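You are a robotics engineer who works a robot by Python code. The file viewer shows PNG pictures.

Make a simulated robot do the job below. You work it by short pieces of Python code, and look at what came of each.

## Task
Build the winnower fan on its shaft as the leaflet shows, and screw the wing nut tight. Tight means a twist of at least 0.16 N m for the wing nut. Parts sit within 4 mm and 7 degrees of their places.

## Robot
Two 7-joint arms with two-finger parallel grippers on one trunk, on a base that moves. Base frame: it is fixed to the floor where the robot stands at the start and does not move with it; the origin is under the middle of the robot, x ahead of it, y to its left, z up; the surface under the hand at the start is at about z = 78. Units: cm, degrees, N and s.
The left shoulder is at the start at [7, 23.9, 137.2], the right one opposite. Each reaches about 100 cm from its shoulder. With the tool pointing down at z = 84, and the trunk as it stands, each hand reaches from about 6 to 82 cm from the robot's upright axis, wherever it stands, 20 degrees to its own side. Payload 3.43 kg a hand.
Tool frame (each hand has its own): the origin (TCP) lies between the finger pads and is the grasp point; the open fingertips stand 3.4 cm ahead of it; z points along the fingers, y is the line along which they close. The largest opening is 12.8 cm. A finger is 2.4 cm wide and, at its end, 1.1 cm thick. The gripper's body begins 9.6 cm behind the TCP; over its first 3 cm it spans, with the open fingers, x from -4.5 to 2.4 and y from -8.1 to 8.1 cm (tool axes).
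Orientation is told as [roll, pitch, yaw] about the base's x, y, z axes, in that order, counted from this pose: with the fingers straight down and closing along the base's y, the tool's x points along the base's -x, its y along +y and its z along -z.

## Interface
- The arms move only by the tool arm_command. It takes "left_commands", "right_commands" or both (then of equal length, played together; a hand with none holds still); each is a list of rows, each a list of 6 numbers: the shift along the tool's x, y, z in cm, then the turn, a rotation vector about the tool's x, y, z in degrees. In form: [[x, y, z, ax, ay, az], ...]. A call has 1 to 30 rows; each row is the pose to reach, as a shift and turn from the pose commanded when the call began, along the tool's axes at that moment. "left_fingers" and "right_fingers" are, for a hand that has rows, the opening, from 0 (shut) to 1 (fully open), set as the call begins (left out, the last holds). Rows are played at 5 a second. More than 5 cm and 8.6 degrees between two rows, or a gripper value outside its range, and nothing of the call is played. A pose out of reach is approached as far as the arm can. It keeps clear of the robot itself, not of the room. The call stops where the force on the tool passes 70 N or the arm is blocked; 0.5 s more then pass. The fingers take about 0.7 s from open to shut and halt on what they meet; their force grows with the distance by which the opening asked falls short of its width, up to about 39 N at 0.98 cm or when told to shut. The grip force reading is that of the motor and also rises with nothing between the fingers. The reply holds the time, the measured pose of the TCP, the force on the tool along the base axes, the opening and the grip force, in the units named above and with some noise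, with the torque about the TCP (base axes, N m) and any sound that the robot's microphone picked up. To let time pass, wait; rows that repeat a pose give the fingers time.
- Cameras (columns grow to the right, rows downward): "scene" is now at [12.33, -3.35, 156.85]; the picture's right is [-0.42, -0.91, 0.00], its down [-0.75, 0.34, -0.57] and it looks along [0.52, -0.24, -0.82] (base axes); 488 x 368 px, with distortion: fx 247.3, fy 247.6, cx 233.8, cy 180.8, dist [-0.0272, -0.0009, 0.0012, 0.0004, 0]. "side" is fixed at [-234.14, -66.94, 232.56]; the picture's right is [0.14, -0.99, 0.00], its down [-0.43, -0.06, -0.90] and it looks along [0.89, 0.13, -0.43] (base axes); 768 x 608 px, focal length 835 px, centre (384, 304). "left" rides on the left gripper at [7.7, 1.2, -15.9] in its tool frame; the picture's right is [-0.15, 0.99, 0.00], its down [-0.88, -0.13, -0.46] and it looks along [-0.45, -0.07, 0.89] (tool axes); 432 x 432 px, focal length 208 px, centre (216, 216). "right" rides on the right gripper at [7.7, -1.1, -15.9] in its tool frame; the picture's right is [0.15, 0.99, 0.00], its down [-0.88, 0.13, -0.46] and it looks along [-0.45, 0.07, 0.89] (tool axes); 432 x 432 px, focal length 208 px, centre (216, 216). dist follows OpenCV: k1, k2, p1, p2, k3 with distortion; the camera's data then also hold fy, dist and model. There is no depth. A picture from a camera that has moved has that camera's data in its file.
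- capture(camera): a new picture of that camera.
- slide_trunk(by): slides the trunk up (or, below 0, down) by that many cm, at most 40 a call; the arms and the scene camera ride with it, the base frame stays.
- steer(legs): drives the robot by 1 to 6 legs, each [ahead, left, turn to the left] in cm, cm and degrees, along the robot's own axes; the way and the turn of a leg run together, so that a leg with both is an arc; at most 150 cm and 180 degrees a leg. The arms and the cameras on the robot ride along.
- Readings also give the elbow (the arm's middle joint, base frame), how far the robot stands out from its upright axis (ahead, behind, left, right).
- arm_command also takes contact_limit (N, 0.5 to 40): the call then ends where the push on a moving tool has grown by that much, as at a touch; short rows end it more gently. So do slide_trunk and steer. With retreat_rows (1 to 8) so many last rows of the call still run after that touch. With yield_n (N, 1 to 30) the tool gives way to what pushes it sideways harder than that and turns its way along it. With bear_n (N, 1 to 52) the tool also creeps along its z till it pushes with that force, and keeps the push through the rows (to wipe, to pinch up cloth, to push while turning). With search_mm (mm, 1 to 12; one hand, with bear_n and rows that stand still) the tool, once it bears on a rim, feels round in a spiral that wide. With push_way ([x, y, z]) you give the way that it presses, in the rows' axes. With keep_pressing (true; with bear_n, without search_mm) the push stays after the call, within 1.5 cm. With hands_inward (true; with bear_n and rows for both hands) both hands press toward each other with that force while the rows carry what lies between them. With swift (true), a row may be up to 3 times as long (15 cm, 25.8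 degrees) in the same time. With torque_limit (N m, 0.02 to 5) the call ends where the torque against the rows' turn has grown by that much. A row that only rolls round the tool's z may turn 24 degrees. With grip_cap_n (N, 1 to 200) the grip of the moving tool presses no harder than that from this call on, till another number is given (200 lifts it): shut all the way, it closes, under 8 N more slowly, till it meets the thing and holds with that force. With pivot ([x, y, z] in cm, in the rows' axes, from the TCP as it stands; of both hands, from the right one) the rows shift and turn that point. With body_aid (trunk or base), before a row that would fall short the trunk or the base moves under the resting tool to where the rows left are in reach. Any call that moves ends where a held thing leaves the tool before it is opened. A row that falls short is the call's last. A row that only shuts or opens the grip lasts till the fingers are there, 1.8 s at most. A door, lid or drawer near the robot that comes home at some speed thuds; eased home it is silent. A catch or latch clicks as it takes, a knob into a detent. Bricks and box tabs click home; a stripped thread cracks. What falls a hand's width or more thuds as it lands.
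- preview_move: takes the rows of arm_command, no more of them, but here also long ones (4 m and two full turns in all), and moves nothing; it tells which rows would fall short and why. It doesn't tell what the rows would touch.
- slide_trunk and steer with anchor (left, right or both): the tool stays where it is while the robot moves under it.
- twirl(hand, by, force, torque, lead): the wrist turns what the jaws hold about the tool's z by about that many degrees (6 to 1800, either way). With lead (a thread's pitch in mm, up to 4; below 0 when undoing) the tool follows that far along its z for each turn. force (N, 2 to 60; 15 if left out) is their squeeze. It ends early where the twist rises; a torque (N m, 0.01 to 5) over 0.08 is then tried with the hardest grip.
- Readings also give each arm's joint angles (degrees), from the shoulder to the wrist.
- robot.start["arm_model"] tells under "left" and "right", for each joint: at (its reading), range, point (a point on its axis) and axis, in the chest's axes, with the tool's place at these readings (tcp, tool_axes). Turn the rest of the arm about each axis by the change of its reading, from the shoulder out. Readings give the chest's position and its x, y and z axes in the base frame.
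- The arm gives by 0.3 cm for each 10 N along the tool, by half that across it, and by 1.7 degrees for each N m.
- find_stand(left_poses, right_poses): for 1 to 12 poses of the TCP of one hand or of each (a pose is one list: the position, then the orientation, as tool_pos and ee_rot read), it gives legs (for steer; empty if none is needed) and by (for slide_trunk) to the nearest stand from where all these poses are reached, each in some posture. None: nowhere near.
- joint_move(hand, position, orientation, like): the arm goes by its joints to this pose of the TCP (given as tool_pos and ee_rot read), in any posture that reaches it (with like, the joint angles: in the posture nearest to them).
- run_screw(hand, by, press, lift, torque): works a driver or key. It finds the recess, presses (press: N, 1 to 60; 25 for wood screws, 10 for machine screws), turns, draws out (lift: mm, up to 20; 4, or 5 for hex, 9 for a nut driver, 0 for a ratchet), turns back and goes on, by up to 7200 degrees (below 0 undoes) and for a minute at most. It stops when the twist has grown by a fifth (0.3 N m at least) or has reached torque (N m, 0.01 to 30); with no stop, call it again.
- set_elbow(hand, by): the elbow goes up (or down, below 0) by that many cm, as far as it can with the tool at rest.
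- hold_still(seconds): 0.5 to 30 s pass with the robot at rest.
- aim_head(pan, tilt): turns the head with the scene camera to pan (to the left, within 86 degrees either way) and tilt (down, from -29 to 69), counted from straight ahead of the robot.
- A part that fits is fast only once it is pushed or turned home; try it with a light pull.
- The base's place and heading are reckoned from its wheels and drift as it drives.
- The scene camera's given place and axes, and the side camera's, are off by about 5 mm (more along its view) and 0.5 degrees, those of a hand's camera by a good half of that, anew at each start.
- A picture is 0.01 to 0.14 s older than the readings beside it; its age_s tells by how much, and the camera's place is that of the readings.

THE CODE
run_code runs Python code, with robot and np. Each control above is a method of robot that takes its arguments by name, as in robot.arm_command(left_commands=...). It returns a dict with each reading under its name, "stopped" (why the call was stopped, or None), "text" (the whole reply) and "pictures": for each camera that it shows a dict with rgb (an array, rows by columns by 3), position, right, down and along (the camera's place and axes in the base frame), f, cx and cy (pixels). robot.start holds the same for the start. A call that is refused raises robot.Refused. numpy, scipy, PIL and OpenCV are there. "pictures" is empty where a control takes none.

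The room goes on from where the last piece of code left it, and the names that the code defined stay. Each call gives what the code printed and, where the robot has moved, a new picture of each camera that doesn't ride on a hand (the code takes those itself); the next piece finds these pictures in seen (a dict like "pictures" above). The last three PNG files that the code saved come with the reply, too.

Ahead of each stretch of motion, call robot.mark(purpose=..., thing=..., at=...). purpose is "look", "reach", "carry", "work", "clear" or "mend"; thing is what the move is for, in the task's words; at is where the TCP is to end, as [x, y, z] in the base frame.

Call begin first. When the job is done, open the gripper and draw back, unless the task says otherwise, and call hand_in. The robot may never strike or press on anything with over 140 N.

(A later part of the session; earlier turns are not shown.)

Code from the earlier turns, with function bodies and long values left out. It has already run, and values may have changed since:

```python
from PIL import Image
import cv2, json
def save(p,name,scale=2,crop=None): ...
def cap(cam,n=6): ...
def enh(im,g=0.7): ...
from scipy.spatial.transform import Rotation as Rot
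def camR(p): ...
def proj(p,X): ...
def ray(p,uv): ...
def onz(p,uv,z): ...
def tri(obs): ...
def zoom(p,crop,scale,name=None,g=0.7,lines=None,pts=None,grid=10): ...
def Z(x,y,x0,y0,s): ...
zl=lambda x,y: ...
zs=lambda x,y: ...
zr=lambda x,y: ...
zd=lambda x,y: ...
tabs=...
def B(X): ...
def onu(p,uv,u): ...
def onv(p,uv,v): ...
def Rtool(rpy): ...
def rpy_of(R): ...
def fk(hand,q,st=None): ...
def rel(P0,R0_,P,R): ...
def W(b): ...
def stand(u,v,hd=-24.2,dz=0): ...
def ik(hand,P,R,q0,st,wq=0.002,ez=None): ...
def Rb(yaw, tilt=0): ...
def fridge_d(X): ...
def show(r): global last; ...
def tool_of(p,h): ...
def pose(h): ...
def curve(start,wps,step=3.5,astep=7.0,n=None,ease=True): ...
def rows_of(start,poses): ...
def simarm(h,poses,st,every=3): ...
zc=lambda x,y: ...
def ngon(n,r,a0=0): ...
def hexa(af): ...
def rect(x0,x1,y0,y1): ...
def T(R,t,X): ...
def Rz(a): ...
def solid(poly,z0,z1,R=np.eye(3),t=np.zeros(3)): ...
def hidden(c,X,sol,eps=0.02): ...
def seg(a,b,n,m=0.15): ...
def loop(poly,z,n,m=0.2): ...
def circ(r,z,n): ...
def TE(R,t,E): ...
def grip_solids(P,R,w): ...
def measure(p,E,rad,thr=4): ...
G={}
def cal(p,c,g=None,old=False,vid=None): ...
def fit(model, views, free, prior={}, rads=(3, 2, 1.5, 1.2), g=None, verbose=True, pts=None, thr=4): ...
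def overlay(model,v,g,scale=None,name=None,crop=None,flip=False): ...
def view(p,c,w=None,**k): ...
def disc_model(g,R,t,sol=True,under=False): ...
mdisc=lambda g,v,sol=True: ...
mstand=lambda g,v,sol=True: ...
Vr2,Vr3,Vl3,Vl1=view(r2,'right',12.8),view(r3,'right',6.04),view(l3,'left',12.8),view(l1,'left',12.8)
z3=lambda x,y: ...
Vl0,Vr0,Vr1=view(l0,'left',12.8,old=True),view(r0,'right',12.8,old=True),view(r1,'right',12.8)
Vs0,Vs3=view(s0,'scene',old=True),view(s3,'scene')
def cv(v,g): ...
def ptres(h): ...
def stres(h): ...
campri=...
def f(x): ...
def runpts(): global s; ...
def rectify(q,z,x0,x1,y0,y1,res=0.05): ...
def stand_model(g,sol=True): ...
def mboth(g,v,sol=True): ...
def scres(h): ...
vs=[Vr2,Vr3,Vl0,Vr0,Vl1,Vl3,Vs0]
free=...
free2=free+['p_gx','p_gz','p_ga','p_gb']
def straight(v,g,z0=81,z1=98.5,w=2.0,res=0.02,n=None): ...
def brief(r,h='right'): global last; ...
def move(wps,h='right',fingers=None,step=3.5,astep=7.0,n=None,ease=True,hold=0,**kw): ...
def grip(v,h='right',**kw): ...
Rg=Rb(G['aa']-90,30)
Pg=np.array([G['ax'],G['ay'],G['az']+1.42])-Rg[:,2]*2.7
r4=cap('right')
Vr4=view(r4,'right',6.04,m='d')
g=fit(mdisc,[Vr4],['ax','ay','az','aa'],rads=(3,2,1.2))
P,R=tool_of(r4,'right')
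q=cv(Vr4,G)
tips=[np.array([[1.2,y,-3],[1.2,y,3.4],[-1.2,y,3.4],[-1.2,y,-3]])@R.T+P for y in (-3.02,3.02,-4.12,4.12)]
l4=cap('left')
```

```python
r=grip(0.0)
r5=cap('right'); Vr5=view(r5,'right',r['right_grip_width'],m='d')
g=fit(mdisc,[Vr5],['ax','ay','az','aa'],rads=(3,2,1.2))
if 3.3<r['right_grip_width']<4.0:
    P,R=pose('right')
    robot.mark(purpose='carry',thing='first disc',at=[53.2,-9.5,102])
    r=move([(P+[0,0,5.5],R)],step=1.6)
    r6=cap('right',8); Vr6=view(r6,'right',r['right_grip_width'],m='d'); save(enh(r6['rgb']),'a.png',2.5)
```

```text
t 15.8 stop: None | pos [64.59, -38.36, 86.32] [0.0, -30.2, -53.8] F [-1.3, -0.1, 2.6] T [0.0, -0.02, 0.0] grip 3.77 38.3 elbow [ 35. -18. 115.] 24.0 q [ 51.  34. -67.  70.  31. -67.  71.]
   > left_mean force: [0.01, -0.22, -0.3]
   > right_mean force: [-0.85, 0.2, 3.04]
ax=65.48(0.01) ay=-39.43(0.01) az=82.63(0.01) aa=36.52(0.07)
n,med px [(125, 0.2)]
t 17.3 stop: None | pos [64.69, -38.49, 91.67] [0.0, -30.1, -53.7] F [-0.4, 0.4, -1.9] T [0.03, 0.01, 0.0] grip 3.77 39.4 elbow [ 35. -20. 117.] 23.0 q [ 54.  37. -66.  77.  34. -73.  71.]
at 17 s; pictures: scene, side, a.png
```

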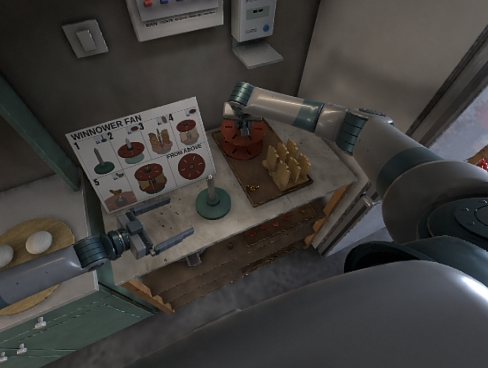

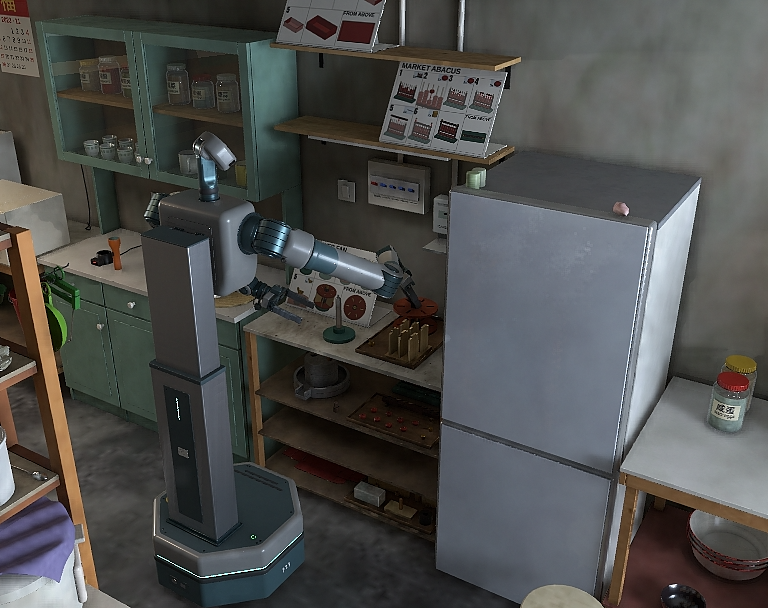

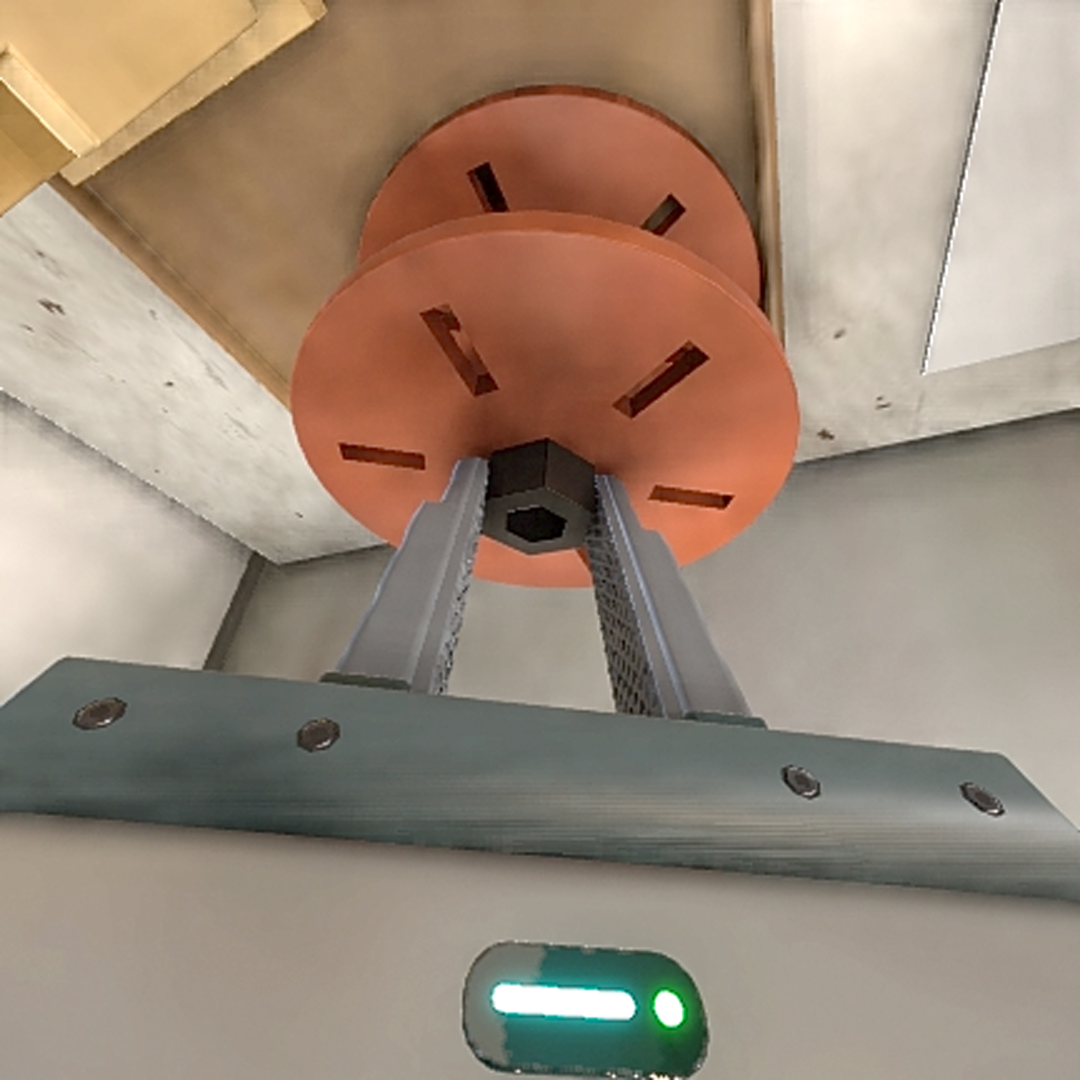

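```python
def Rv(g,pre): return Rot.from_rotvec([g[pre+'rx'],g[pre+'ry'],g[pre+'rz']],degrees=True).as_matrix()
def tv(g,pre): return np.array([g[pre+'x'],g[pre+'y'],g[pre+'z']])
def setpose(g,pre,R,t):
    g.update(zip([pre+k for k in('x','y','z','rx','ry','rz')],list(t)+list(Rot.from_matrix(R).as_rotvec(degrees=True))))
def held(g,v,pre='h'):
    P,R=v['tool']; return R@HR0@Rv(g,pre),P+R@tv(g,pre)
def mheld(g,v,sol=True): return disc_model(g,*held(g,v),sol,under=True)
P5,R5=tool_of(r5,'right'); HR0=R5.T@Rz(g['aa']-90)@Rz(90); setpose(G,'h',np.eye(3),R5.T@(np.array([g['ax'],g['ay'],g['az']])-P5))
print(tv(G,'h'))
Vr6['tool']=tool_of(r6,'right')
H6=['hx','hy','hz','hrx','hry','hrz']
g=fit(mheld,[Vr6],H6+['dT'],rads=(3,2,1.2)); G.update(g)
Rd,td=held(G,Vr6); print(td,Rot.from_matrix(Rd).as_euler('xyz',degrees=True))
overlay(mheld,Vr6,G,name='a.png')
def hand_for(Ro,to,g=None):
    g=g or G; R=Ro@(HR0@Rv(g,'h')).T; return to-R@tv(g,'h'),R
wps=[hand_for(Rz(43),W([69,-8,95])),hand_for(Rz(56),W([58.5,1,99.3])),hand_for(Rz(G['xa']+60),np.array([G['sx'],G['sy'],97.6]))]
print([ (w[0],rpy_of(w[1])) for w in wps])
simarm('right',curve(pose('right'),wps),last)
```

```text
[0.78 0.01 3.93]
hx=0.80(0.01) hy=-0.00(0.01) hz=3.90(0.01) hrx=0.56(0.09) hry=0.24(0.08) hrz=-0.18(0.09) dT=0.95(0.03)
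n,med px [(143, 0.18)]
[ 65.44 -39.59  87.86] [ 0.64  0.38 36.46]
[(array([ 58.77, -34.63,  98.76]), array([  0.21, -30.74, -47.32])), (array([ 52.69, -22.34, 103.06]), array([  0.21, -30.74, -34.32])), (array([ 53.18,  -9.76, 101.36]), array([  0.21, -30.74, -25.12]))]
right 0 [ 54.  38. -66.  80.  35. -74.  70.] 0.0 tcp [74. -9. 93.] elbow [ 35. -21. 118.] wrist [ 63.  -3. 113.] 22.0
right 3 [ 54.  47. -65. 100.  37. -81.  72.] 0.0 tcp [68. -7. 99.] elbow [ 31. -26. 120.] wrist [ 56.  -3. 119.] 17.0
right 6 [ 54.  51. -66. 117.  38. -87.  75.] 0.0 tcp [ 60.  -3. 102.] elbow [ 30. -28. 121.] wrist [ 49.   0. 123.] 15.0
right 9 [ 53.  47. -68. 126.  36. -93.  77.] 0.0 tcp [ 56.   4. 103.] elbow [ 31. -25. 119.] wrist [ 44.   6. 123.] 17.0
right 12 [ 53.  38. -72. 129.  32. -98.  79.] 0.0 tcp [ 53.  12. 102.] elbow [ 34. -20. 116.] wrist [ 41.  12. 122.] 22.0
right 13 [ 52.  37. -73. 129.  32. -98.  79.] 0.0 tcp [ 53.  13. 101.] elbow [ 34. -20. 116.] wrist [ 40.  13. 122.] 23.0
at 17 s; pictures: a.png
```

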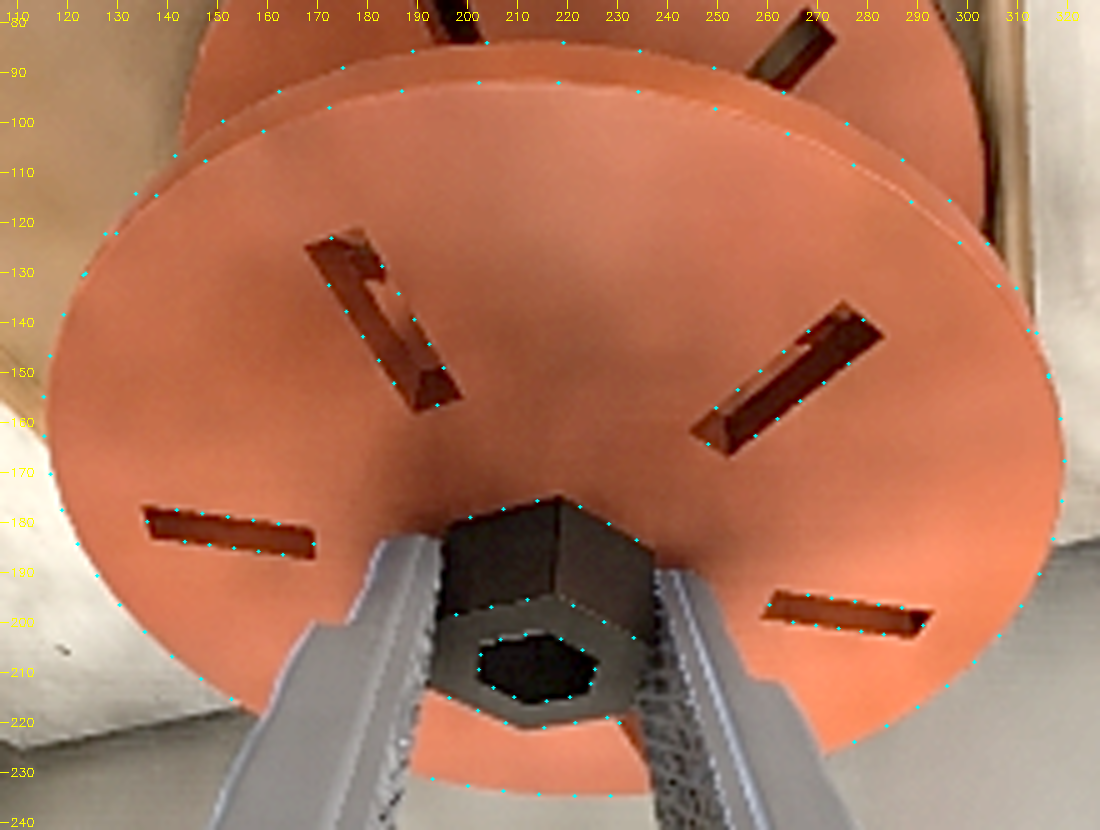

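```python
for k in ('hrx','hry','hrz'): G[k]*=0.4
wps=[hand_for(Rz(43),W([69,-8,95])),hand_for(Rz(56),W([58.5,1,99.3])),hand_for(Rz(G['xa']+60),np.array([G['sx'],G['sy'],97.9]))]
r=move(wps)
r7=cap('right',8); l7=cap('left',8); s7=cap('scene',4)
Vr7=view(r7,'right',3.77,tool=tool_of(r7,'right')); Vl7=view(l7,'left',12.8,tool=Vr7['tool'])
Rd,td=held(G,Vr7); print(td,Rot.from_matrix(Rd).as_euler('xyz',degrees=True))
def mhs(g,v,sol=True):
    a=mheld(g,v,sol); b=stand_model(g,sol); return np.vstack([a[0],b[0]]),a[1]+b[1]
overlay(mhs,Vr7,G,name='a.png',crop=(100,0,330,250)); overlay(mhs,Vl7,G,name='b.png',crop=(150,195,310,280),scale=8,flip=True);
```

```text
t 20.5 stop: None | pos [53.21, -9.75, 101.78] [0.2, -30.3, -25.0] F [-0.2, -0.1, -2.3] T [0.01, 0.04, -0.01] grip 3.77 39.2 elbow [ 34. -20. 116.] 23.0 q [ 52.  37. -72. 130.  32. -99.  80.]
[ 54.37 -10.23  98.15] [-0.08 -0.12 65.44]
at 21 s; pictures: scene, side, a.png, b.png
```

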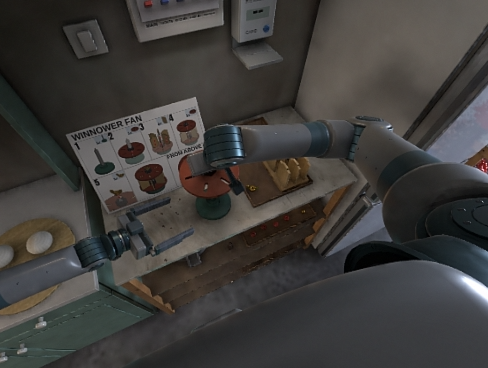

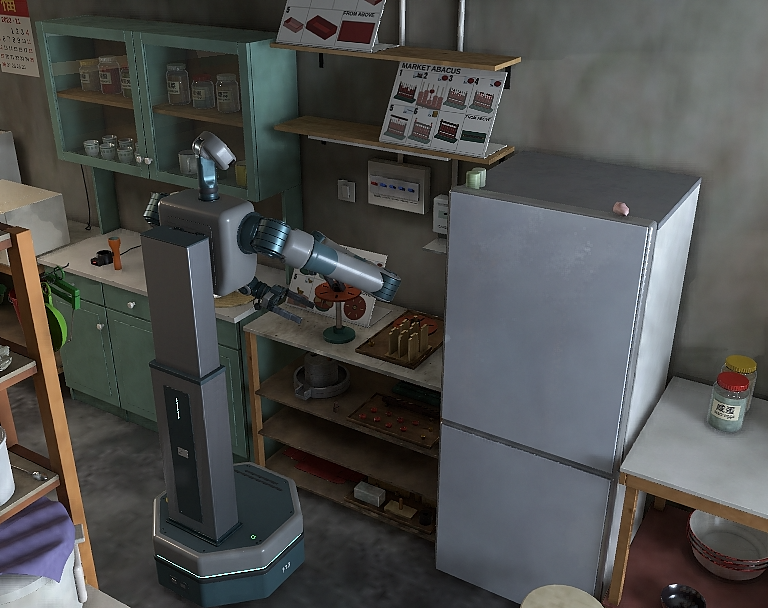

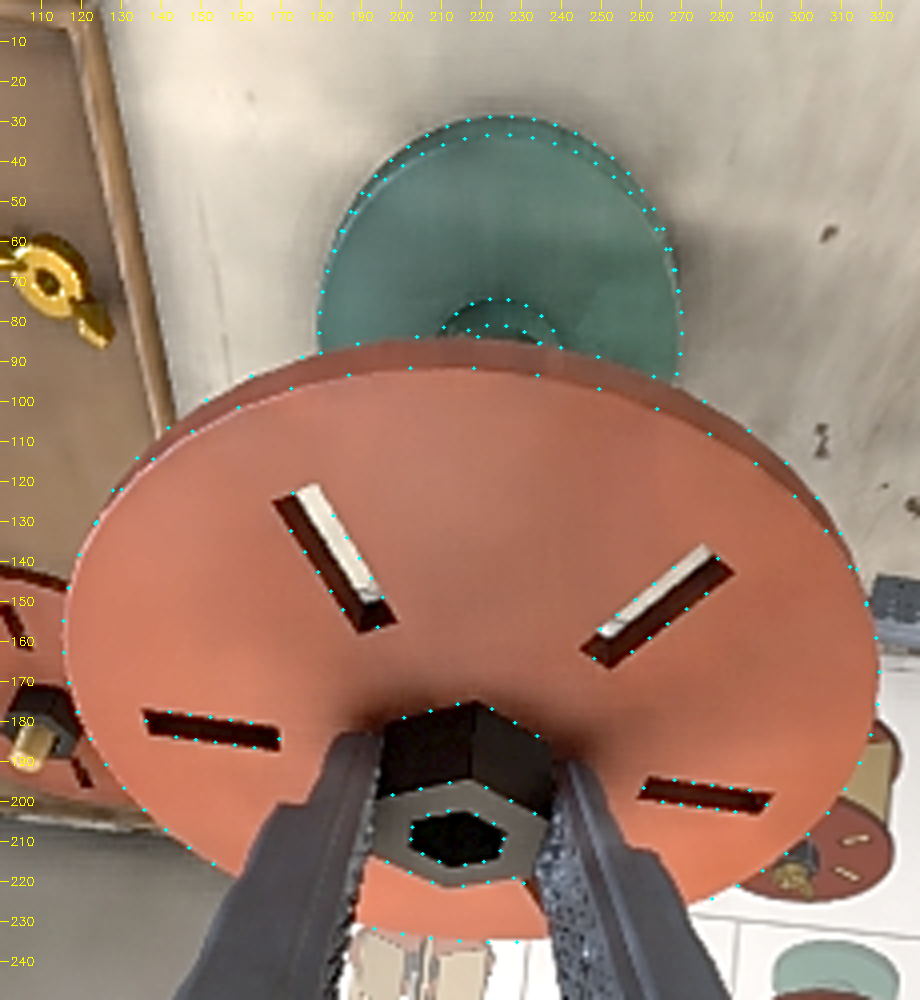

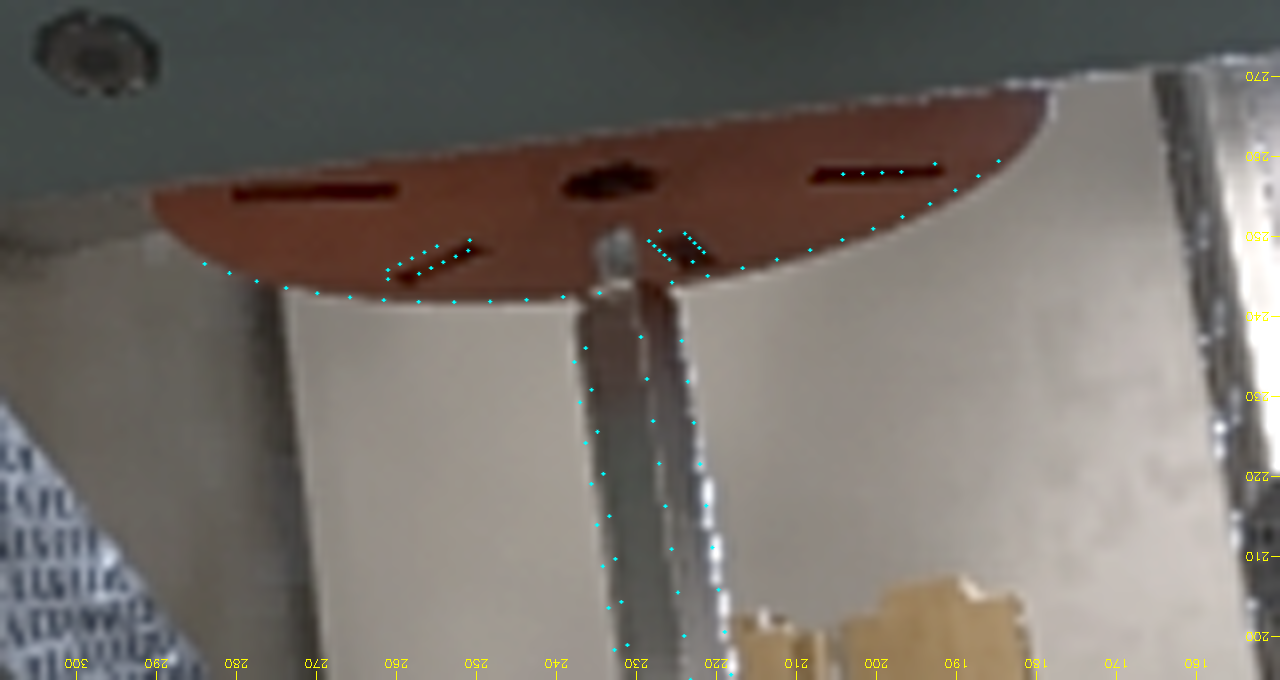

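```python
Ro=Rz(G['xa']+60)
w1=hand_for(Ro,np.array([G['sx'],G['sy'],96.6])); w2=hand_for(Ro,np.array([G['sx'],G['sy'],82.5]))
robot.mark(purpose='carry',thing='first disc',at=list(w2[0]))
r=move([w1,w2],step=1.0,contact_limit=6)
def heldnow(w):
    p=cap('right',6); v=view(p,'right',w,tool=tool_of(p,'right')); return v
Vr8=heldnow(3.77); Rd,td=held(G,Vr8); print(td,Rot.from_matrix(Rd).as_euler('xyz',degrees=True))
l8=cap('left'); Vl8=view(l8,'left',12.8,tool=Vr8['tool'])
overlay(mhs,Vr8,G,name='a.png',crop=(100,0,330,250)); overlay(mhs,Vl8,G,name='b.png',crop=(145,110,310,280),scale=6,flip=True);
```

```text
t 27.7 stop: stopped in row 19 (right hand): the force on the tool changed by as much as was asked; the commanded pose now lies on the row's line, as far along as the tool got | pos [53.22, -9.68, 86.51] [0.2, -30.8, -25.3] F [2.8, -1.2, -0.2] T [-0.01, 0.05, 0.0] grip 3.77 39.2 elbow [ 30. -19. 110.] 24.0 q [ 41.  36. -79. 115.  16. -82.  79.]
   > stopped in row 19 (right hand): the force on the tool changed by as much as was asked; the commanded pose now lies on the row's line, as far along as the tool got
[ 54.52 -10.45  82.76] [-0.45 -0.04 65.08]
at 28 s; pictures: scene, side, a.png, b.png
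```

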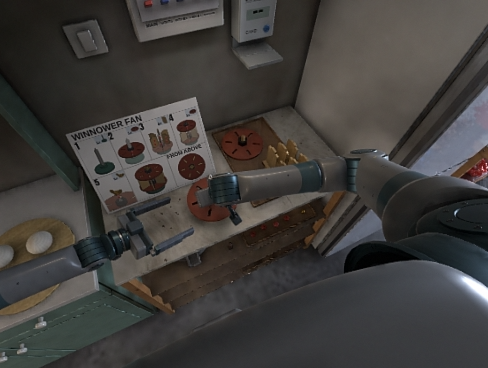

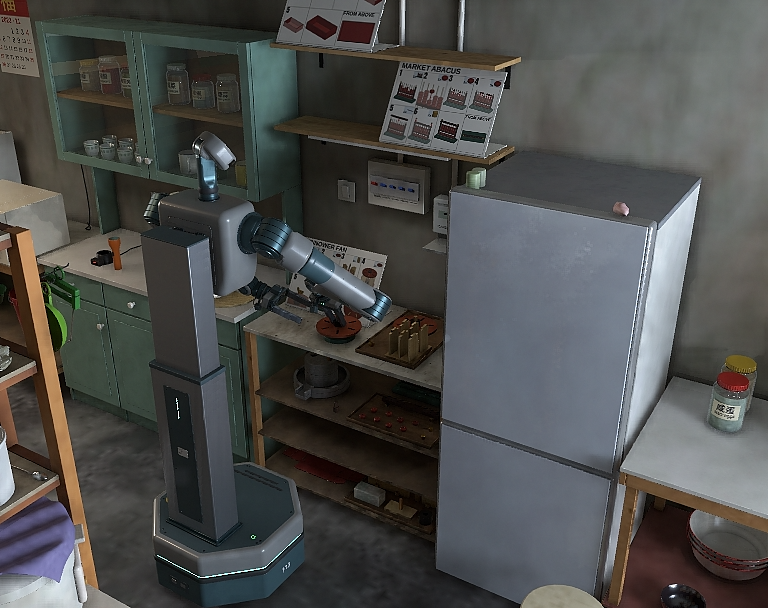

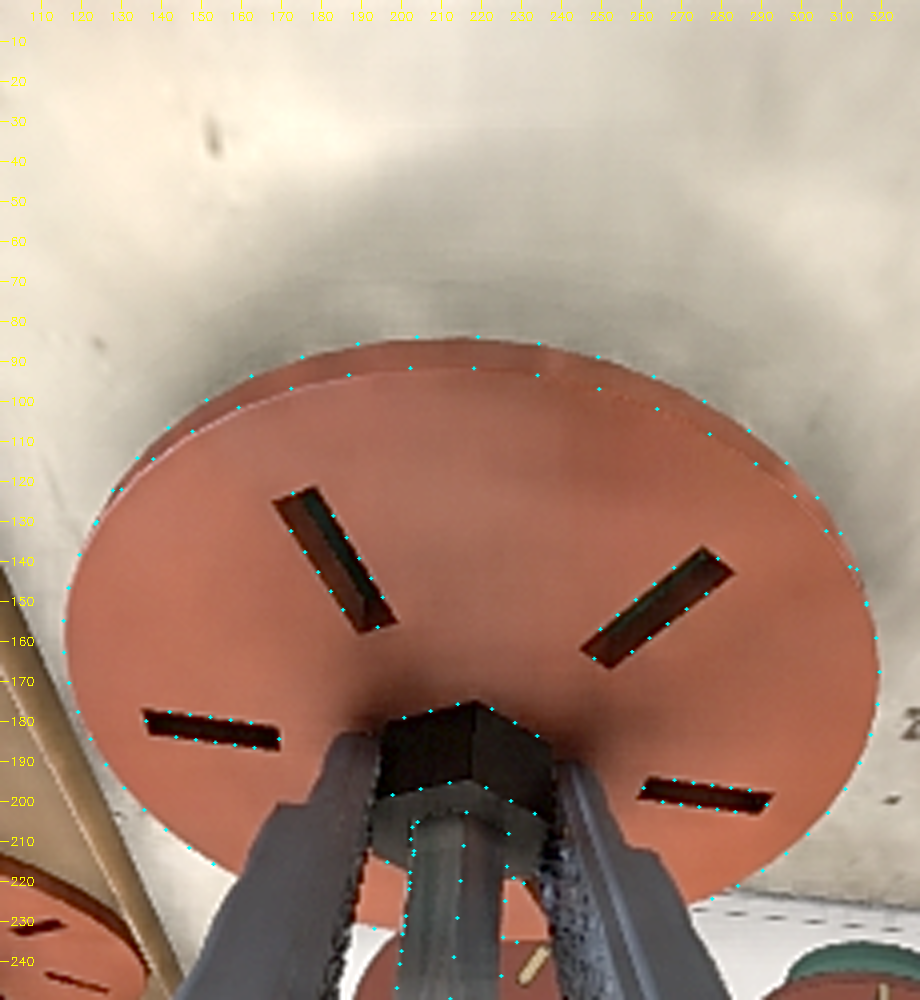

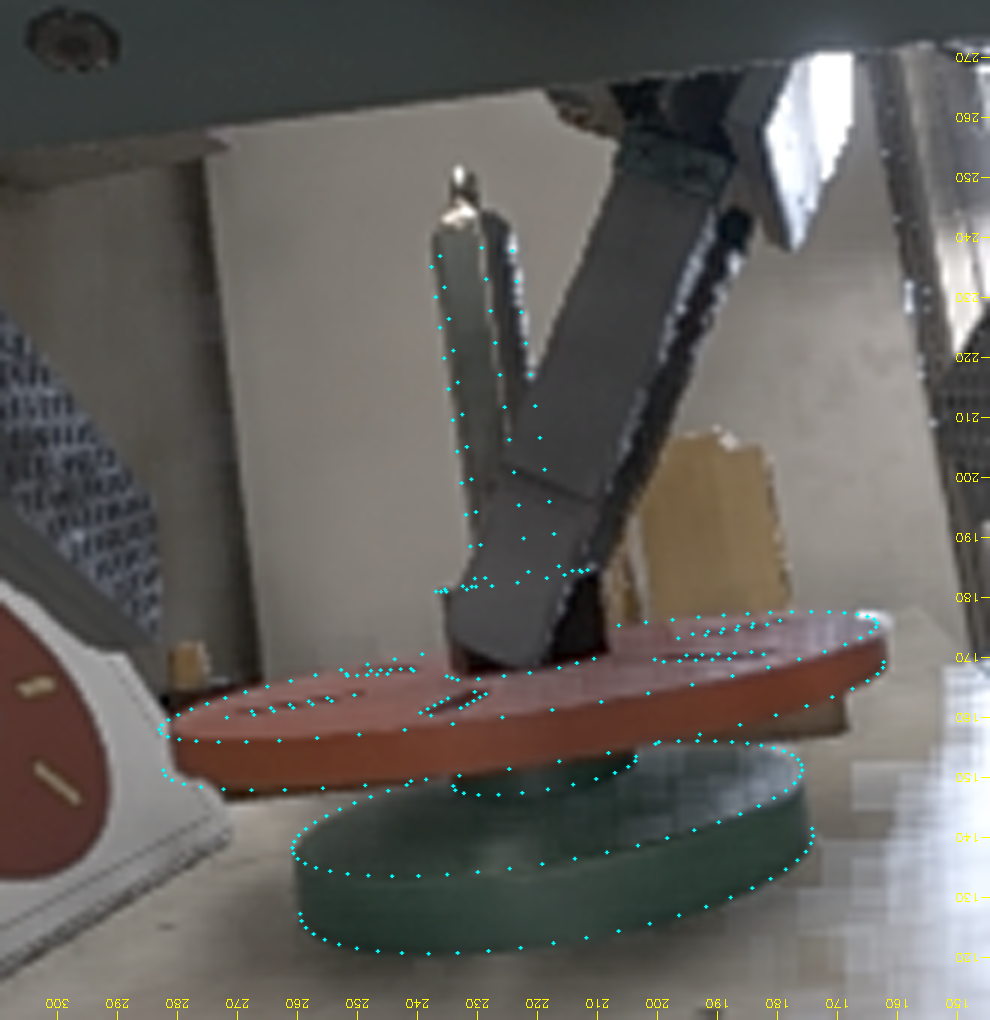

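```python
zb=lambda x,y:Z(x,y,55,35,7)
q2,q0=cv(Vr2,G),cv(Vr0,G)
tb2={'n1':zb(561,478),'n2':zb(345,535),'n3':zb(143,588),'f1':zb(762,885),'f2':zb(574,924),'f3':zb(403,957)}
BL={}
for k in tb2:
    X,e=tri([(q2,tb2[k]),(q0,tabs[k][0]),(cv(Vs0,G),tabs[k][1])]); BL[k]=X; print(k,X,B(X),e)
print('n1 corners',[B(onz(q2,zb(*p),88.5)) for p in [(470,262),(505,250),(648,643),(685,635)]])
def blade_model(g,R,t,sol=True,bottom=False):
    # origin: middle of the upper shoulder line; x along the blade, z up
    w,th_,H,tl,tH=g['bw'],g['bt']/2,g['bH'],g['tl'],g['tH']; x0=g.get('to',0.); E=[]
    for y in (-th_,th_):
        E+=[seg([-w,y,0],[x0-tl,y,0],2,.3),seg([x0+tl,y,0],[w,y,0],2,.3),seg([x0-tl,y,tH],[x0+tl,y,tH],4,.2),seg([-w,y,0],[-w,y,-H],8,.08),seg([w,y,0],[w,y,-H],8,.08)]
        E+=[seg([-w,y,-H],[w,y,-H],4,.08)]
        for x in (x0-tl,x0+tl): E+=[seg([x,y,0],[x,y,tH],1)]
    for x,z in ((-w,0),(w,0),(x0-tl,tH),(x0+tl,tH),(-w,-H),(w,-H)): E+=[seg([x,-th_,z],[x,th_,z],2,.4)]
    S=[solid(rect(-w,w,-th_,th_),-H,0,R,t),solid(rect(x0-tl,x0+tl,-th_,th_),-H-tH,tH,R,t)] if sol else []
    return TE(R,t,np.vstack(E)),S
G.update(bw=2.9,bt=0.75,bH=8.7,tl=1.45,tH=0.8,to=0.)
for k,X in BL.items(): G.update({k+'x':X[0],k+'y':X[1],k+'z':88.5,k+'a':-24.0,k+'r':0.})
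def rackpose(g,k): return Rz(g[k+'a'])@Rot.from_euler('x',g[k+'r'],degrees=True).as_matrix(),np.array([g[k+'x'],g[k+'y'],g['n1z']])
rack=list(BL)
def mrack(g,v,sol=True):
    L=[blade_model(g,*rackpose(g,k),sol) for k in rack]; return np.vstack([x[0] for x in L]),sum([x[1] for x in L],[])
overlay(mrack,Vr2,G,name='a.png');overlay(mrack,Vr0,G,name='b.png');
```

```text
n1 [ 41.16 -33.88  89.42] [ 51.44 -14.03  89.42] [array([ 1. , -0.5]), array([ 0.1, -0.3]), array([ 0.3, -0.3])]
n2 [ 39.48 -37.74  89.37] [ 51.48 -18.24  89.37] [array([ 1.1, -0.7]), array([ 0.3, -0.2]), array([ 0.5, -0.4])]
n3 [ 37.72 -41.51  89.48] [ 51.42 -22.4   89.48] [array([ 0.5, -1.3]), array([0.1, 0.3]), array([ 0.5, -0.3])]
f1 [ 48.56 -37.02  89.59] [ 59.47 -13.86  89.59] [array([0.2, 0.5]), array([ 0.1, -0.6]), array([-0.1, -0.1])]
f2 [ 46.77 -40.84  89.74] [ 59.4  -18.08  89.74] [array([ 0.2, -0.1]), array([ 0.1, -0.2]), array([ 0.1, -0.1])]
f3 [ 45.1  -44.7   89.64] [ 59.46 -22.29  89.64] [array([ 0.1, -0.3]), array([0. , 0.1]), array([ 0.1, -0.1])]
n1 corners [array([ 48.46, -14.45,  88.5 ]), array([ 48.44, -13.82,  88.5 ]), array([ 54.66, -14.42,  88.5 ]), array([ 54.67, -13.66,  88.5 ])]
at 28 s; pictures: a.png, b.png
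```

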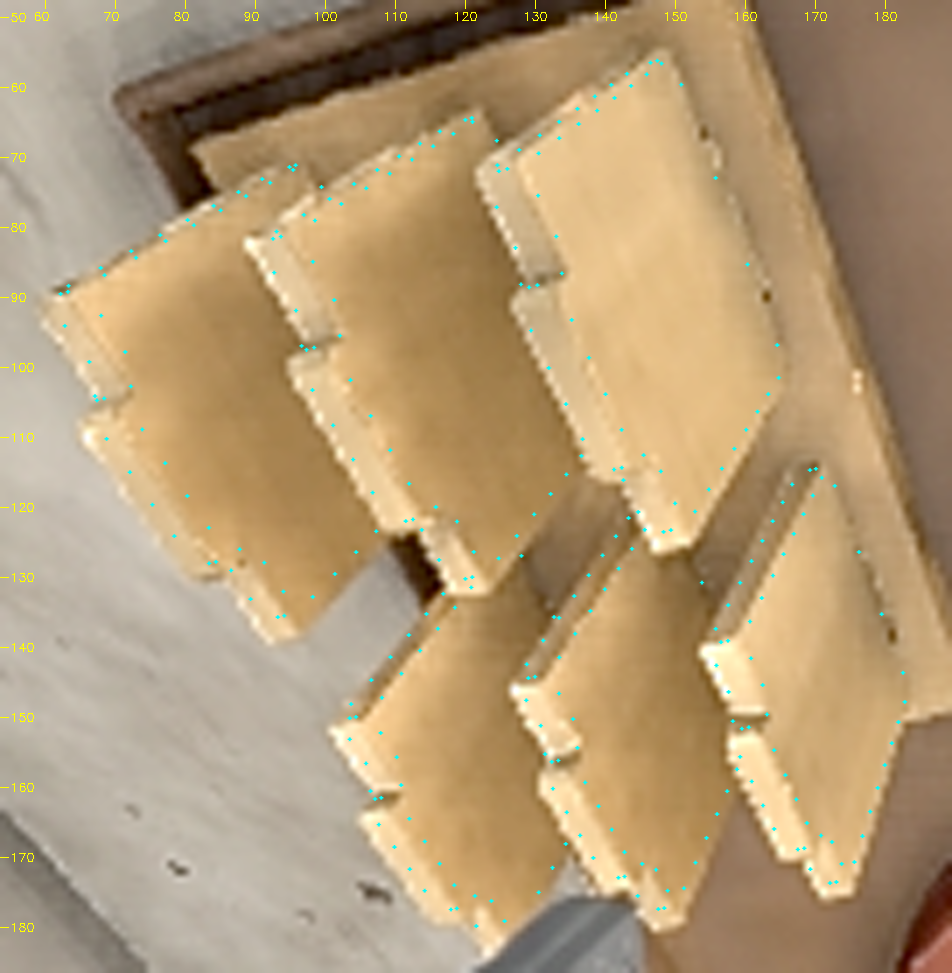

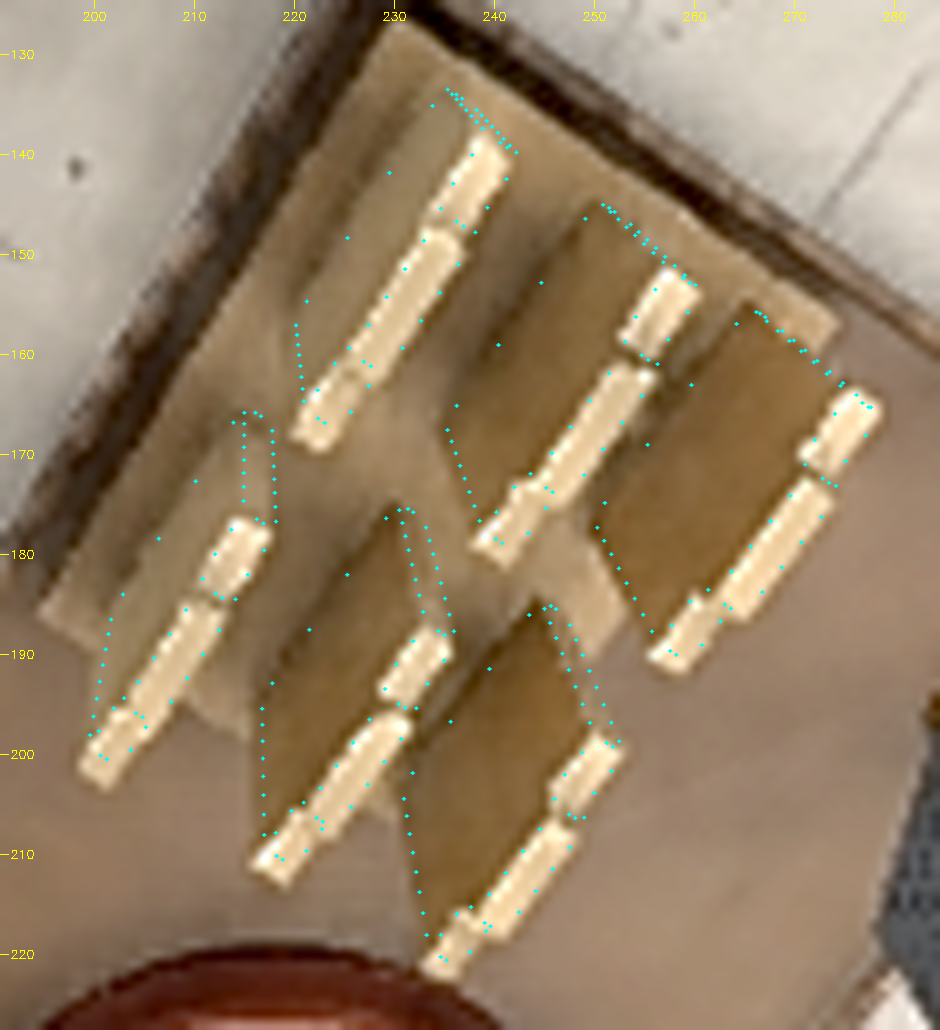

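```python
G.update(bw=3.05,n1z=88.7,bH=9.0)
def rackpose(g,k): return Rz(g['n1a'])@Rot.from_euler('x',g[k+'r'],degrees=True).as_matrix(),np.array([g[k+'x'],g[k+'y'],g['n1z']])
fr=[k+c for k in rack for c in 'xy']+['n1z','n1a','bw','bt','bH','tl','tH','to']
g=fit(mrack,[Vr2,Vr0,Vr1,Vr3,Vr6,Vs0,Vl0],fr,rads=(2,1.5,1.2),thr=5); G.update(g)
print([B(rackpose(G,k)[1]) for k in rack])
overlay(mrack,Vr2,G,name='a.png');
P,R=pose('right')
robot.mark(purpose='clear',thing='first disc',at=list(P-R[:,2]*10))
Rk,tk=rackpose(G,'n1'); Rh=Rb(G['n1a'],0)
wps=[(P-R[:,2]*10.5,R),(W([46.5,2,101]),Rb(-24.5,18)),(tk+[0,0,7.5],Rh)]
simarm('right',curve((P,R),wps),last,every=2)
```

```text
n1x=41.22(0.01) n1y=-33.89(0.01) n2x=39.57(0.01) n2y=-37.79(0.01) n3x=37.85(0.01) n3y=-41.64(0.01) f1x=48.56(0.00) f1y=-37.06(0.01) f2x=46.91(0.01) f2y=-40.96(0.01) f3x=45.25(0.01) f3y=-44.83(0.01) n1z=88.71(0.01) n1a=-23.56(0.09) bw=3.07(0.00) bt=0.83(0.01) bH=8.86(0.03) tl=1.46(0.01) tH=0.80(0.02) to=0.02(0.01)
n,med px [(287, 0.25), (323, 0.25), (293, 0.26), (22, 0.34), (31, 0.38), (307, 0.28), (25, 0.17)]
[array([ 51.49, -14.01,  88.71]), array([ 51.58, -18.25,  88.71]), array([ 51.59, -22.47,  88.71]), array([ 59.49, -13.9 ,  88.71]), array([ 59.58, -18.13,  88.71]), array([ 59.65, -22.34,  88.71])]
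right 0 [ 41.  36. -79. 118.  17. -84.  80.] 0.0 tcp [52. 13. 88.] elbow [ 30. -19. 110.] wrist [ 40.  14. 108.] 24.0
right 2 [ 43.  37. -77. 128.  19. -94.  82.] 0.0 tcp [49. 13. 93.] elbow [ 30. -20. 111.] wrist [ 36.  14. 114.] 23.0
right 4 [ 45.  40. -75. 134.  27. -98.  82.] 0.0 tcp [46. 12. 97.] elbow [ 30. -21. 113.] wrist [ 35.  12. 118.] 21.0
right 6 [ 48.  50. -69. 136.  41. -95.  77.] 0.0 tcp [ 46.   6. 100.] elbow [ 28. -27. 118.] wrist [ 37.   6. 122.] 16.0
right 8 [ 50.  57. -66. 132.  53. -90.  68.] 0.0 tcp [ 47.  -0. 101.] elbow [ 26. -30. 122.] wrist [ 41.  -0. 124.] 14.0
right 10 [ 51.  61. -65. 124.  62. -86.  58.] 0.0 tcp [ 48.  -5. 100.] elbow [ 24. -32. 124.] wrist [ 44.  -5. 124.] 13.0
right 12 [ 51.  63. -64. 112.  68. -85.  46.] 0.0 tcp [ 50. -11.  98.] elbow [ 23. -33. 124.] wrist [ 49. -11. 122.] 13.0
right 14 [ 51.  62. -65. 104.  71. -84.  38.] 0.0 tcp [ 51. -14.  96.] elbow [ 24. -33. 124.] wrist [ 51. -14. 120.] 13.0
at 28 s; pictures: a.png
```

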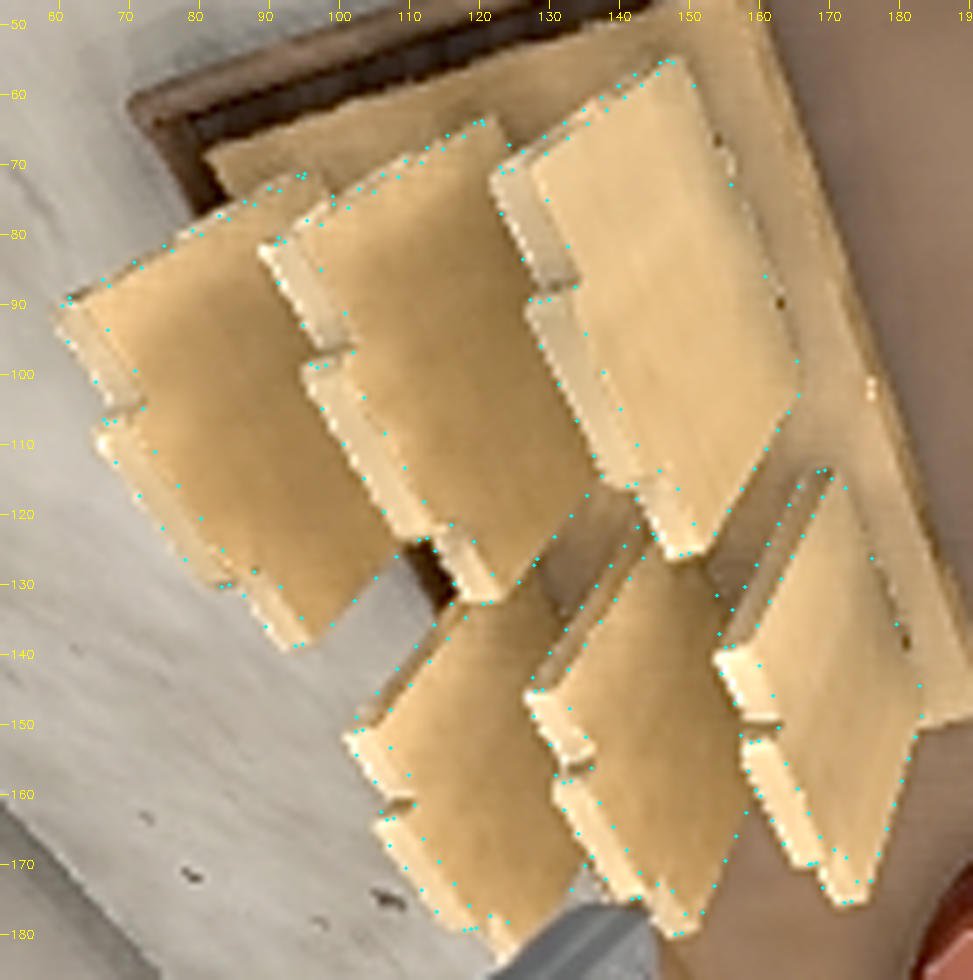

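```python
r=grip(0.42)
robot.mark(purpose='reach',thing='blade 1',at=list(tk))
r=move(wps)
r9=cap('right',8); Vr9=view(r9,'right',r['right_grip_width']); l9=cap('left',8); Vl9=view(l9,'left',12.8)
save(enh(r9['rgb']),'a.png',2.5)
G.update(bw=3.05,bt=0.8)
g=fit(mrack,[Vr9],[k+c for k in rack for c in 'xy']+['n1a'],rads=(2.5,1.5,1.2),thr=5)
overlay(mrack,Vr9,g,name='b.png'); print(pose('right')[0],tk)
```

```text
t 29.2 stop: None | pos [53.11, -9.8, 86.57] [0.4, -30.6, -25.3] F [0.5, 0.5, 0.2] T [0.03, -0.01, 0.04] grip 5.37 0.1 elbow [ 30. -19. 110.] 24.0 q [ 41.  36. -79. 115.  17. -82.  79.]
   > left_mean force: [-0.2, -0.13, -0.41]
   > right_mean force: [1.52, 0.88, -1.26]
t 32.8 stop: None | pos [41.09, -33.96, 96.05] [0.4, 0.2, -23.7] F [0.8, 0.0, -0.5] T [0.04, -0.02, -0.03] grip 5.37 0.0 elbow [ 23. -33. 124.] 13.0 q [ 50.  62. -64. 105.  71. -85.  39.]
n1x=41.17(0.02) n1y=-33.87(0.01) n2x=39.46(0.01) n2y=-37.71(0.02) n3x=37.83(0.01) n3y=-41.66(0.01) f1x=48.51(0.02) f1y=-37.04(0.01) f2x=46.90(0.03) f2y=-41.00(0.02) f3x=-2027.52(0.00) f3y=2846.78(0.00) n1a=-23.10(0.13)
n,med px [(214, 0.26)]
[ 41.03 -34.11  96.1 ] [ 41.22 -33.89  88.71]
at 33 s; pictures: scene, side, a.png, b.png
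```

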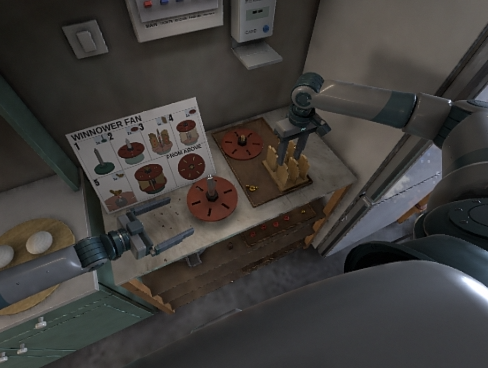

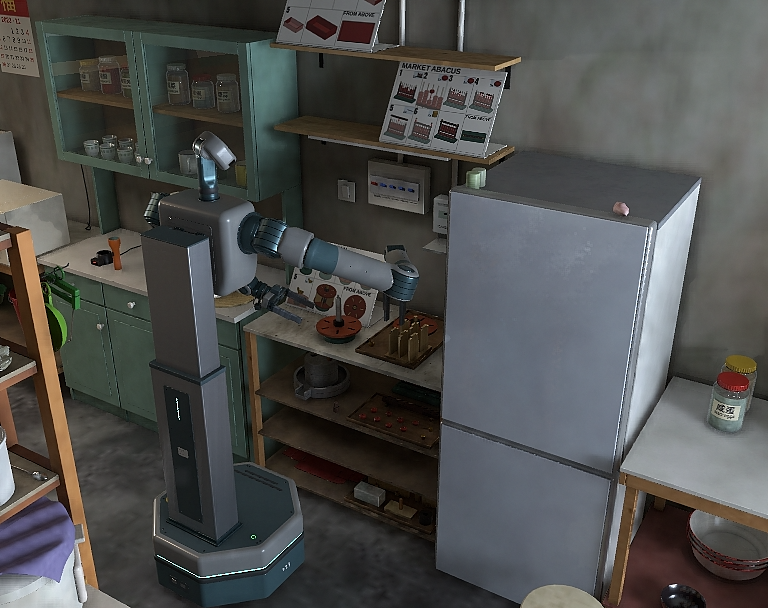

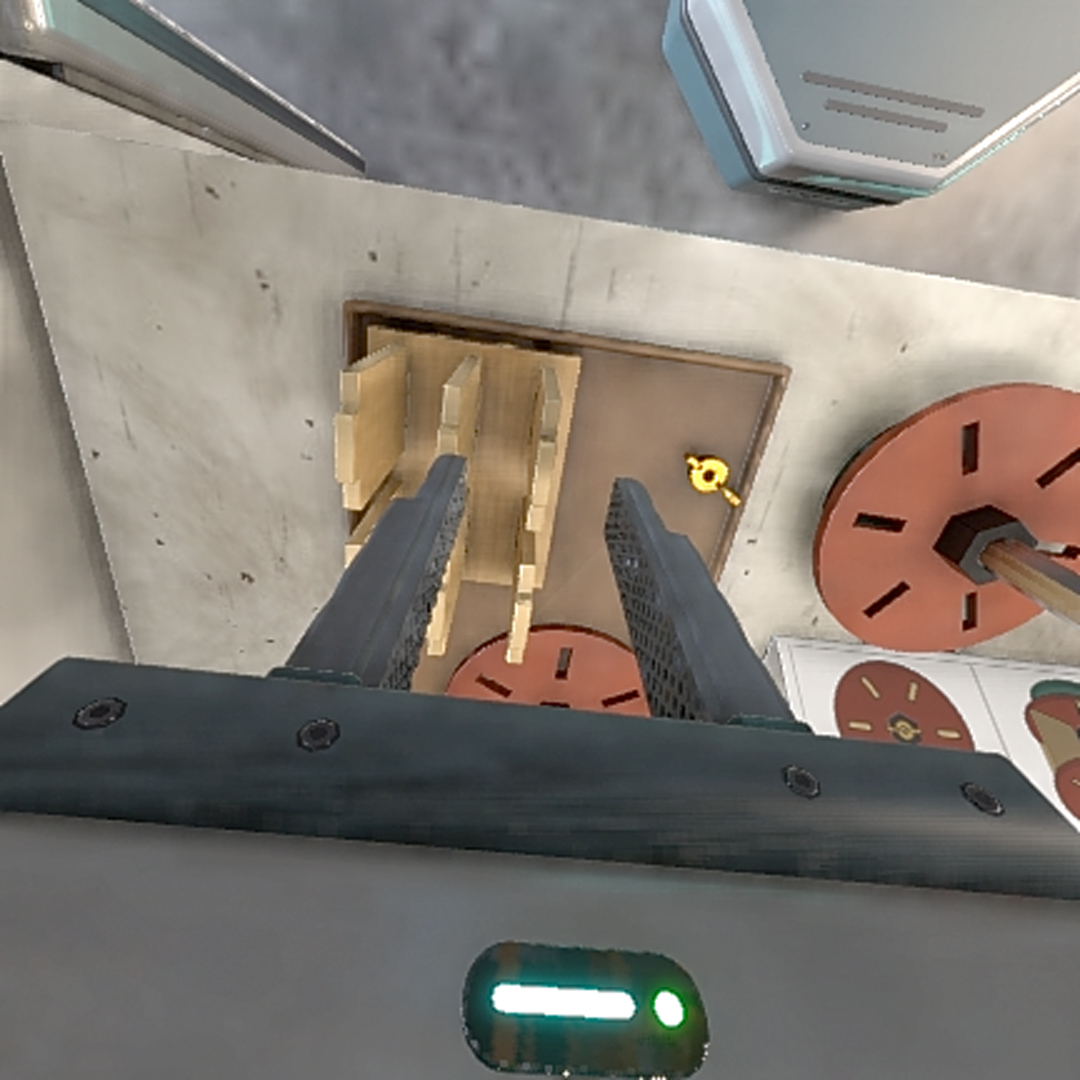

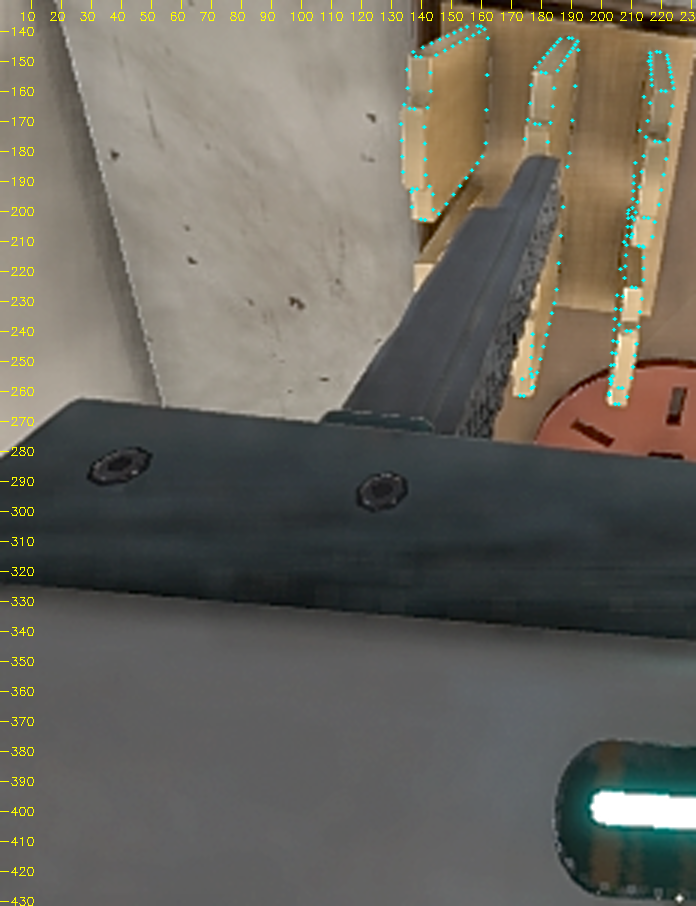

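```python
G.update(n1x=41.19,n1y=-33.88,n1a=-23.4,dT=0.9)
G.update(Dx=G['sx'],Dy=G['sy'],Dz=82.8,Da=G['xa'])
def shaft_solid(g): return [solid(hexa(2.1),g['cz'],96.0,Rz(g['xa']),np.array([g['sx'],g['sy'],0]))]
def mD(g,v,sol=True):
    E,S=disc_model(g,Rz(g['Da']),np.array([g['Dx'],g['Dy'],g['Dz']]),sol,under=True); return E,(S+shaft_solid(g) if sol else [])
s9=cap('scene',6); Vs9=view(s9,'scene')
for vs_ in ([Vr9],[Vs9],[Vl9],[Vr9,Vl9]): g=fit(mD,vs_,['Dx','Dy','Dz','Da'],rads=(2.5,1.5,1.2))
G.update(g)
Rk,tk=rackpose(G,'n1'); Rh=Rb(G['n1a'],0)
r=move([(tk+[0,0,3.5],Rh),(tk,Rh)],fingers=0.2,step=2.0,contact_limit=6)
print(pose('right')[0]-tk,rpy_of(pose('right')[1]))
if r['stopped'] is None:
    r=grip(0.0); r10=cap('right',8); save(enh(r10['rgb']),'a.png',2.5)
```

```text
Dx=54.33(0.02) Dy=-10.32(0.02) Dz=82.64(0.03) Da=5.24(0.08)
n,med px [(159, 0.13)]
Dx=54.53(0.06) Dy=-10.50(0.05) Dz=82.50(0.13) Da=4.41(0.18)
n,med px [(176, 0.15)]
Dx=54.24(0.02) Dy=-10.20(0.08) Dz=82.61(0.01) Da=3.88(0.41)
n,med px [(159, 0.24)]
Dx=54.35(0.01) Dy=-10.30(0.01) Dz=82.60(0.00) Da=5.23(0.08)
n,med px [(157, 0.14), (158, 0.26)]
t 36.3 stop: None | pos [41.17, -33.68, 88.68] [0.0, 0.1, -23.5] F [0.2, -0.4, 0.4] T [0.01, -0.01, 0.02] grip 2.55 0.1 elbow [ 23. -32. 121.] 14.0 q [ 45.  59. -66.  99.  66. -78.  37.]
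[0.02 0.14 0.1 ] [ -0.11   0.09 -23.22]
t 36.9 stop: None | pos [41.16, -33.7, 88.66] [0.1, 0.2, -23.5] F [0.6, 1.3, 0.7] T [0.02, -0.05, 0.02] grip 0.73 38.7 elbow [ 23. -32. 121.] 14.0 q [ 45.  59. -66.  99.  66. -78.  37.]
   > left_mean force: [0.01, -0.06, 0.49]
   > right_mean force: [0.09, -0.5, 0.27]
at 37 s; pictures: scene, side, a.png
```

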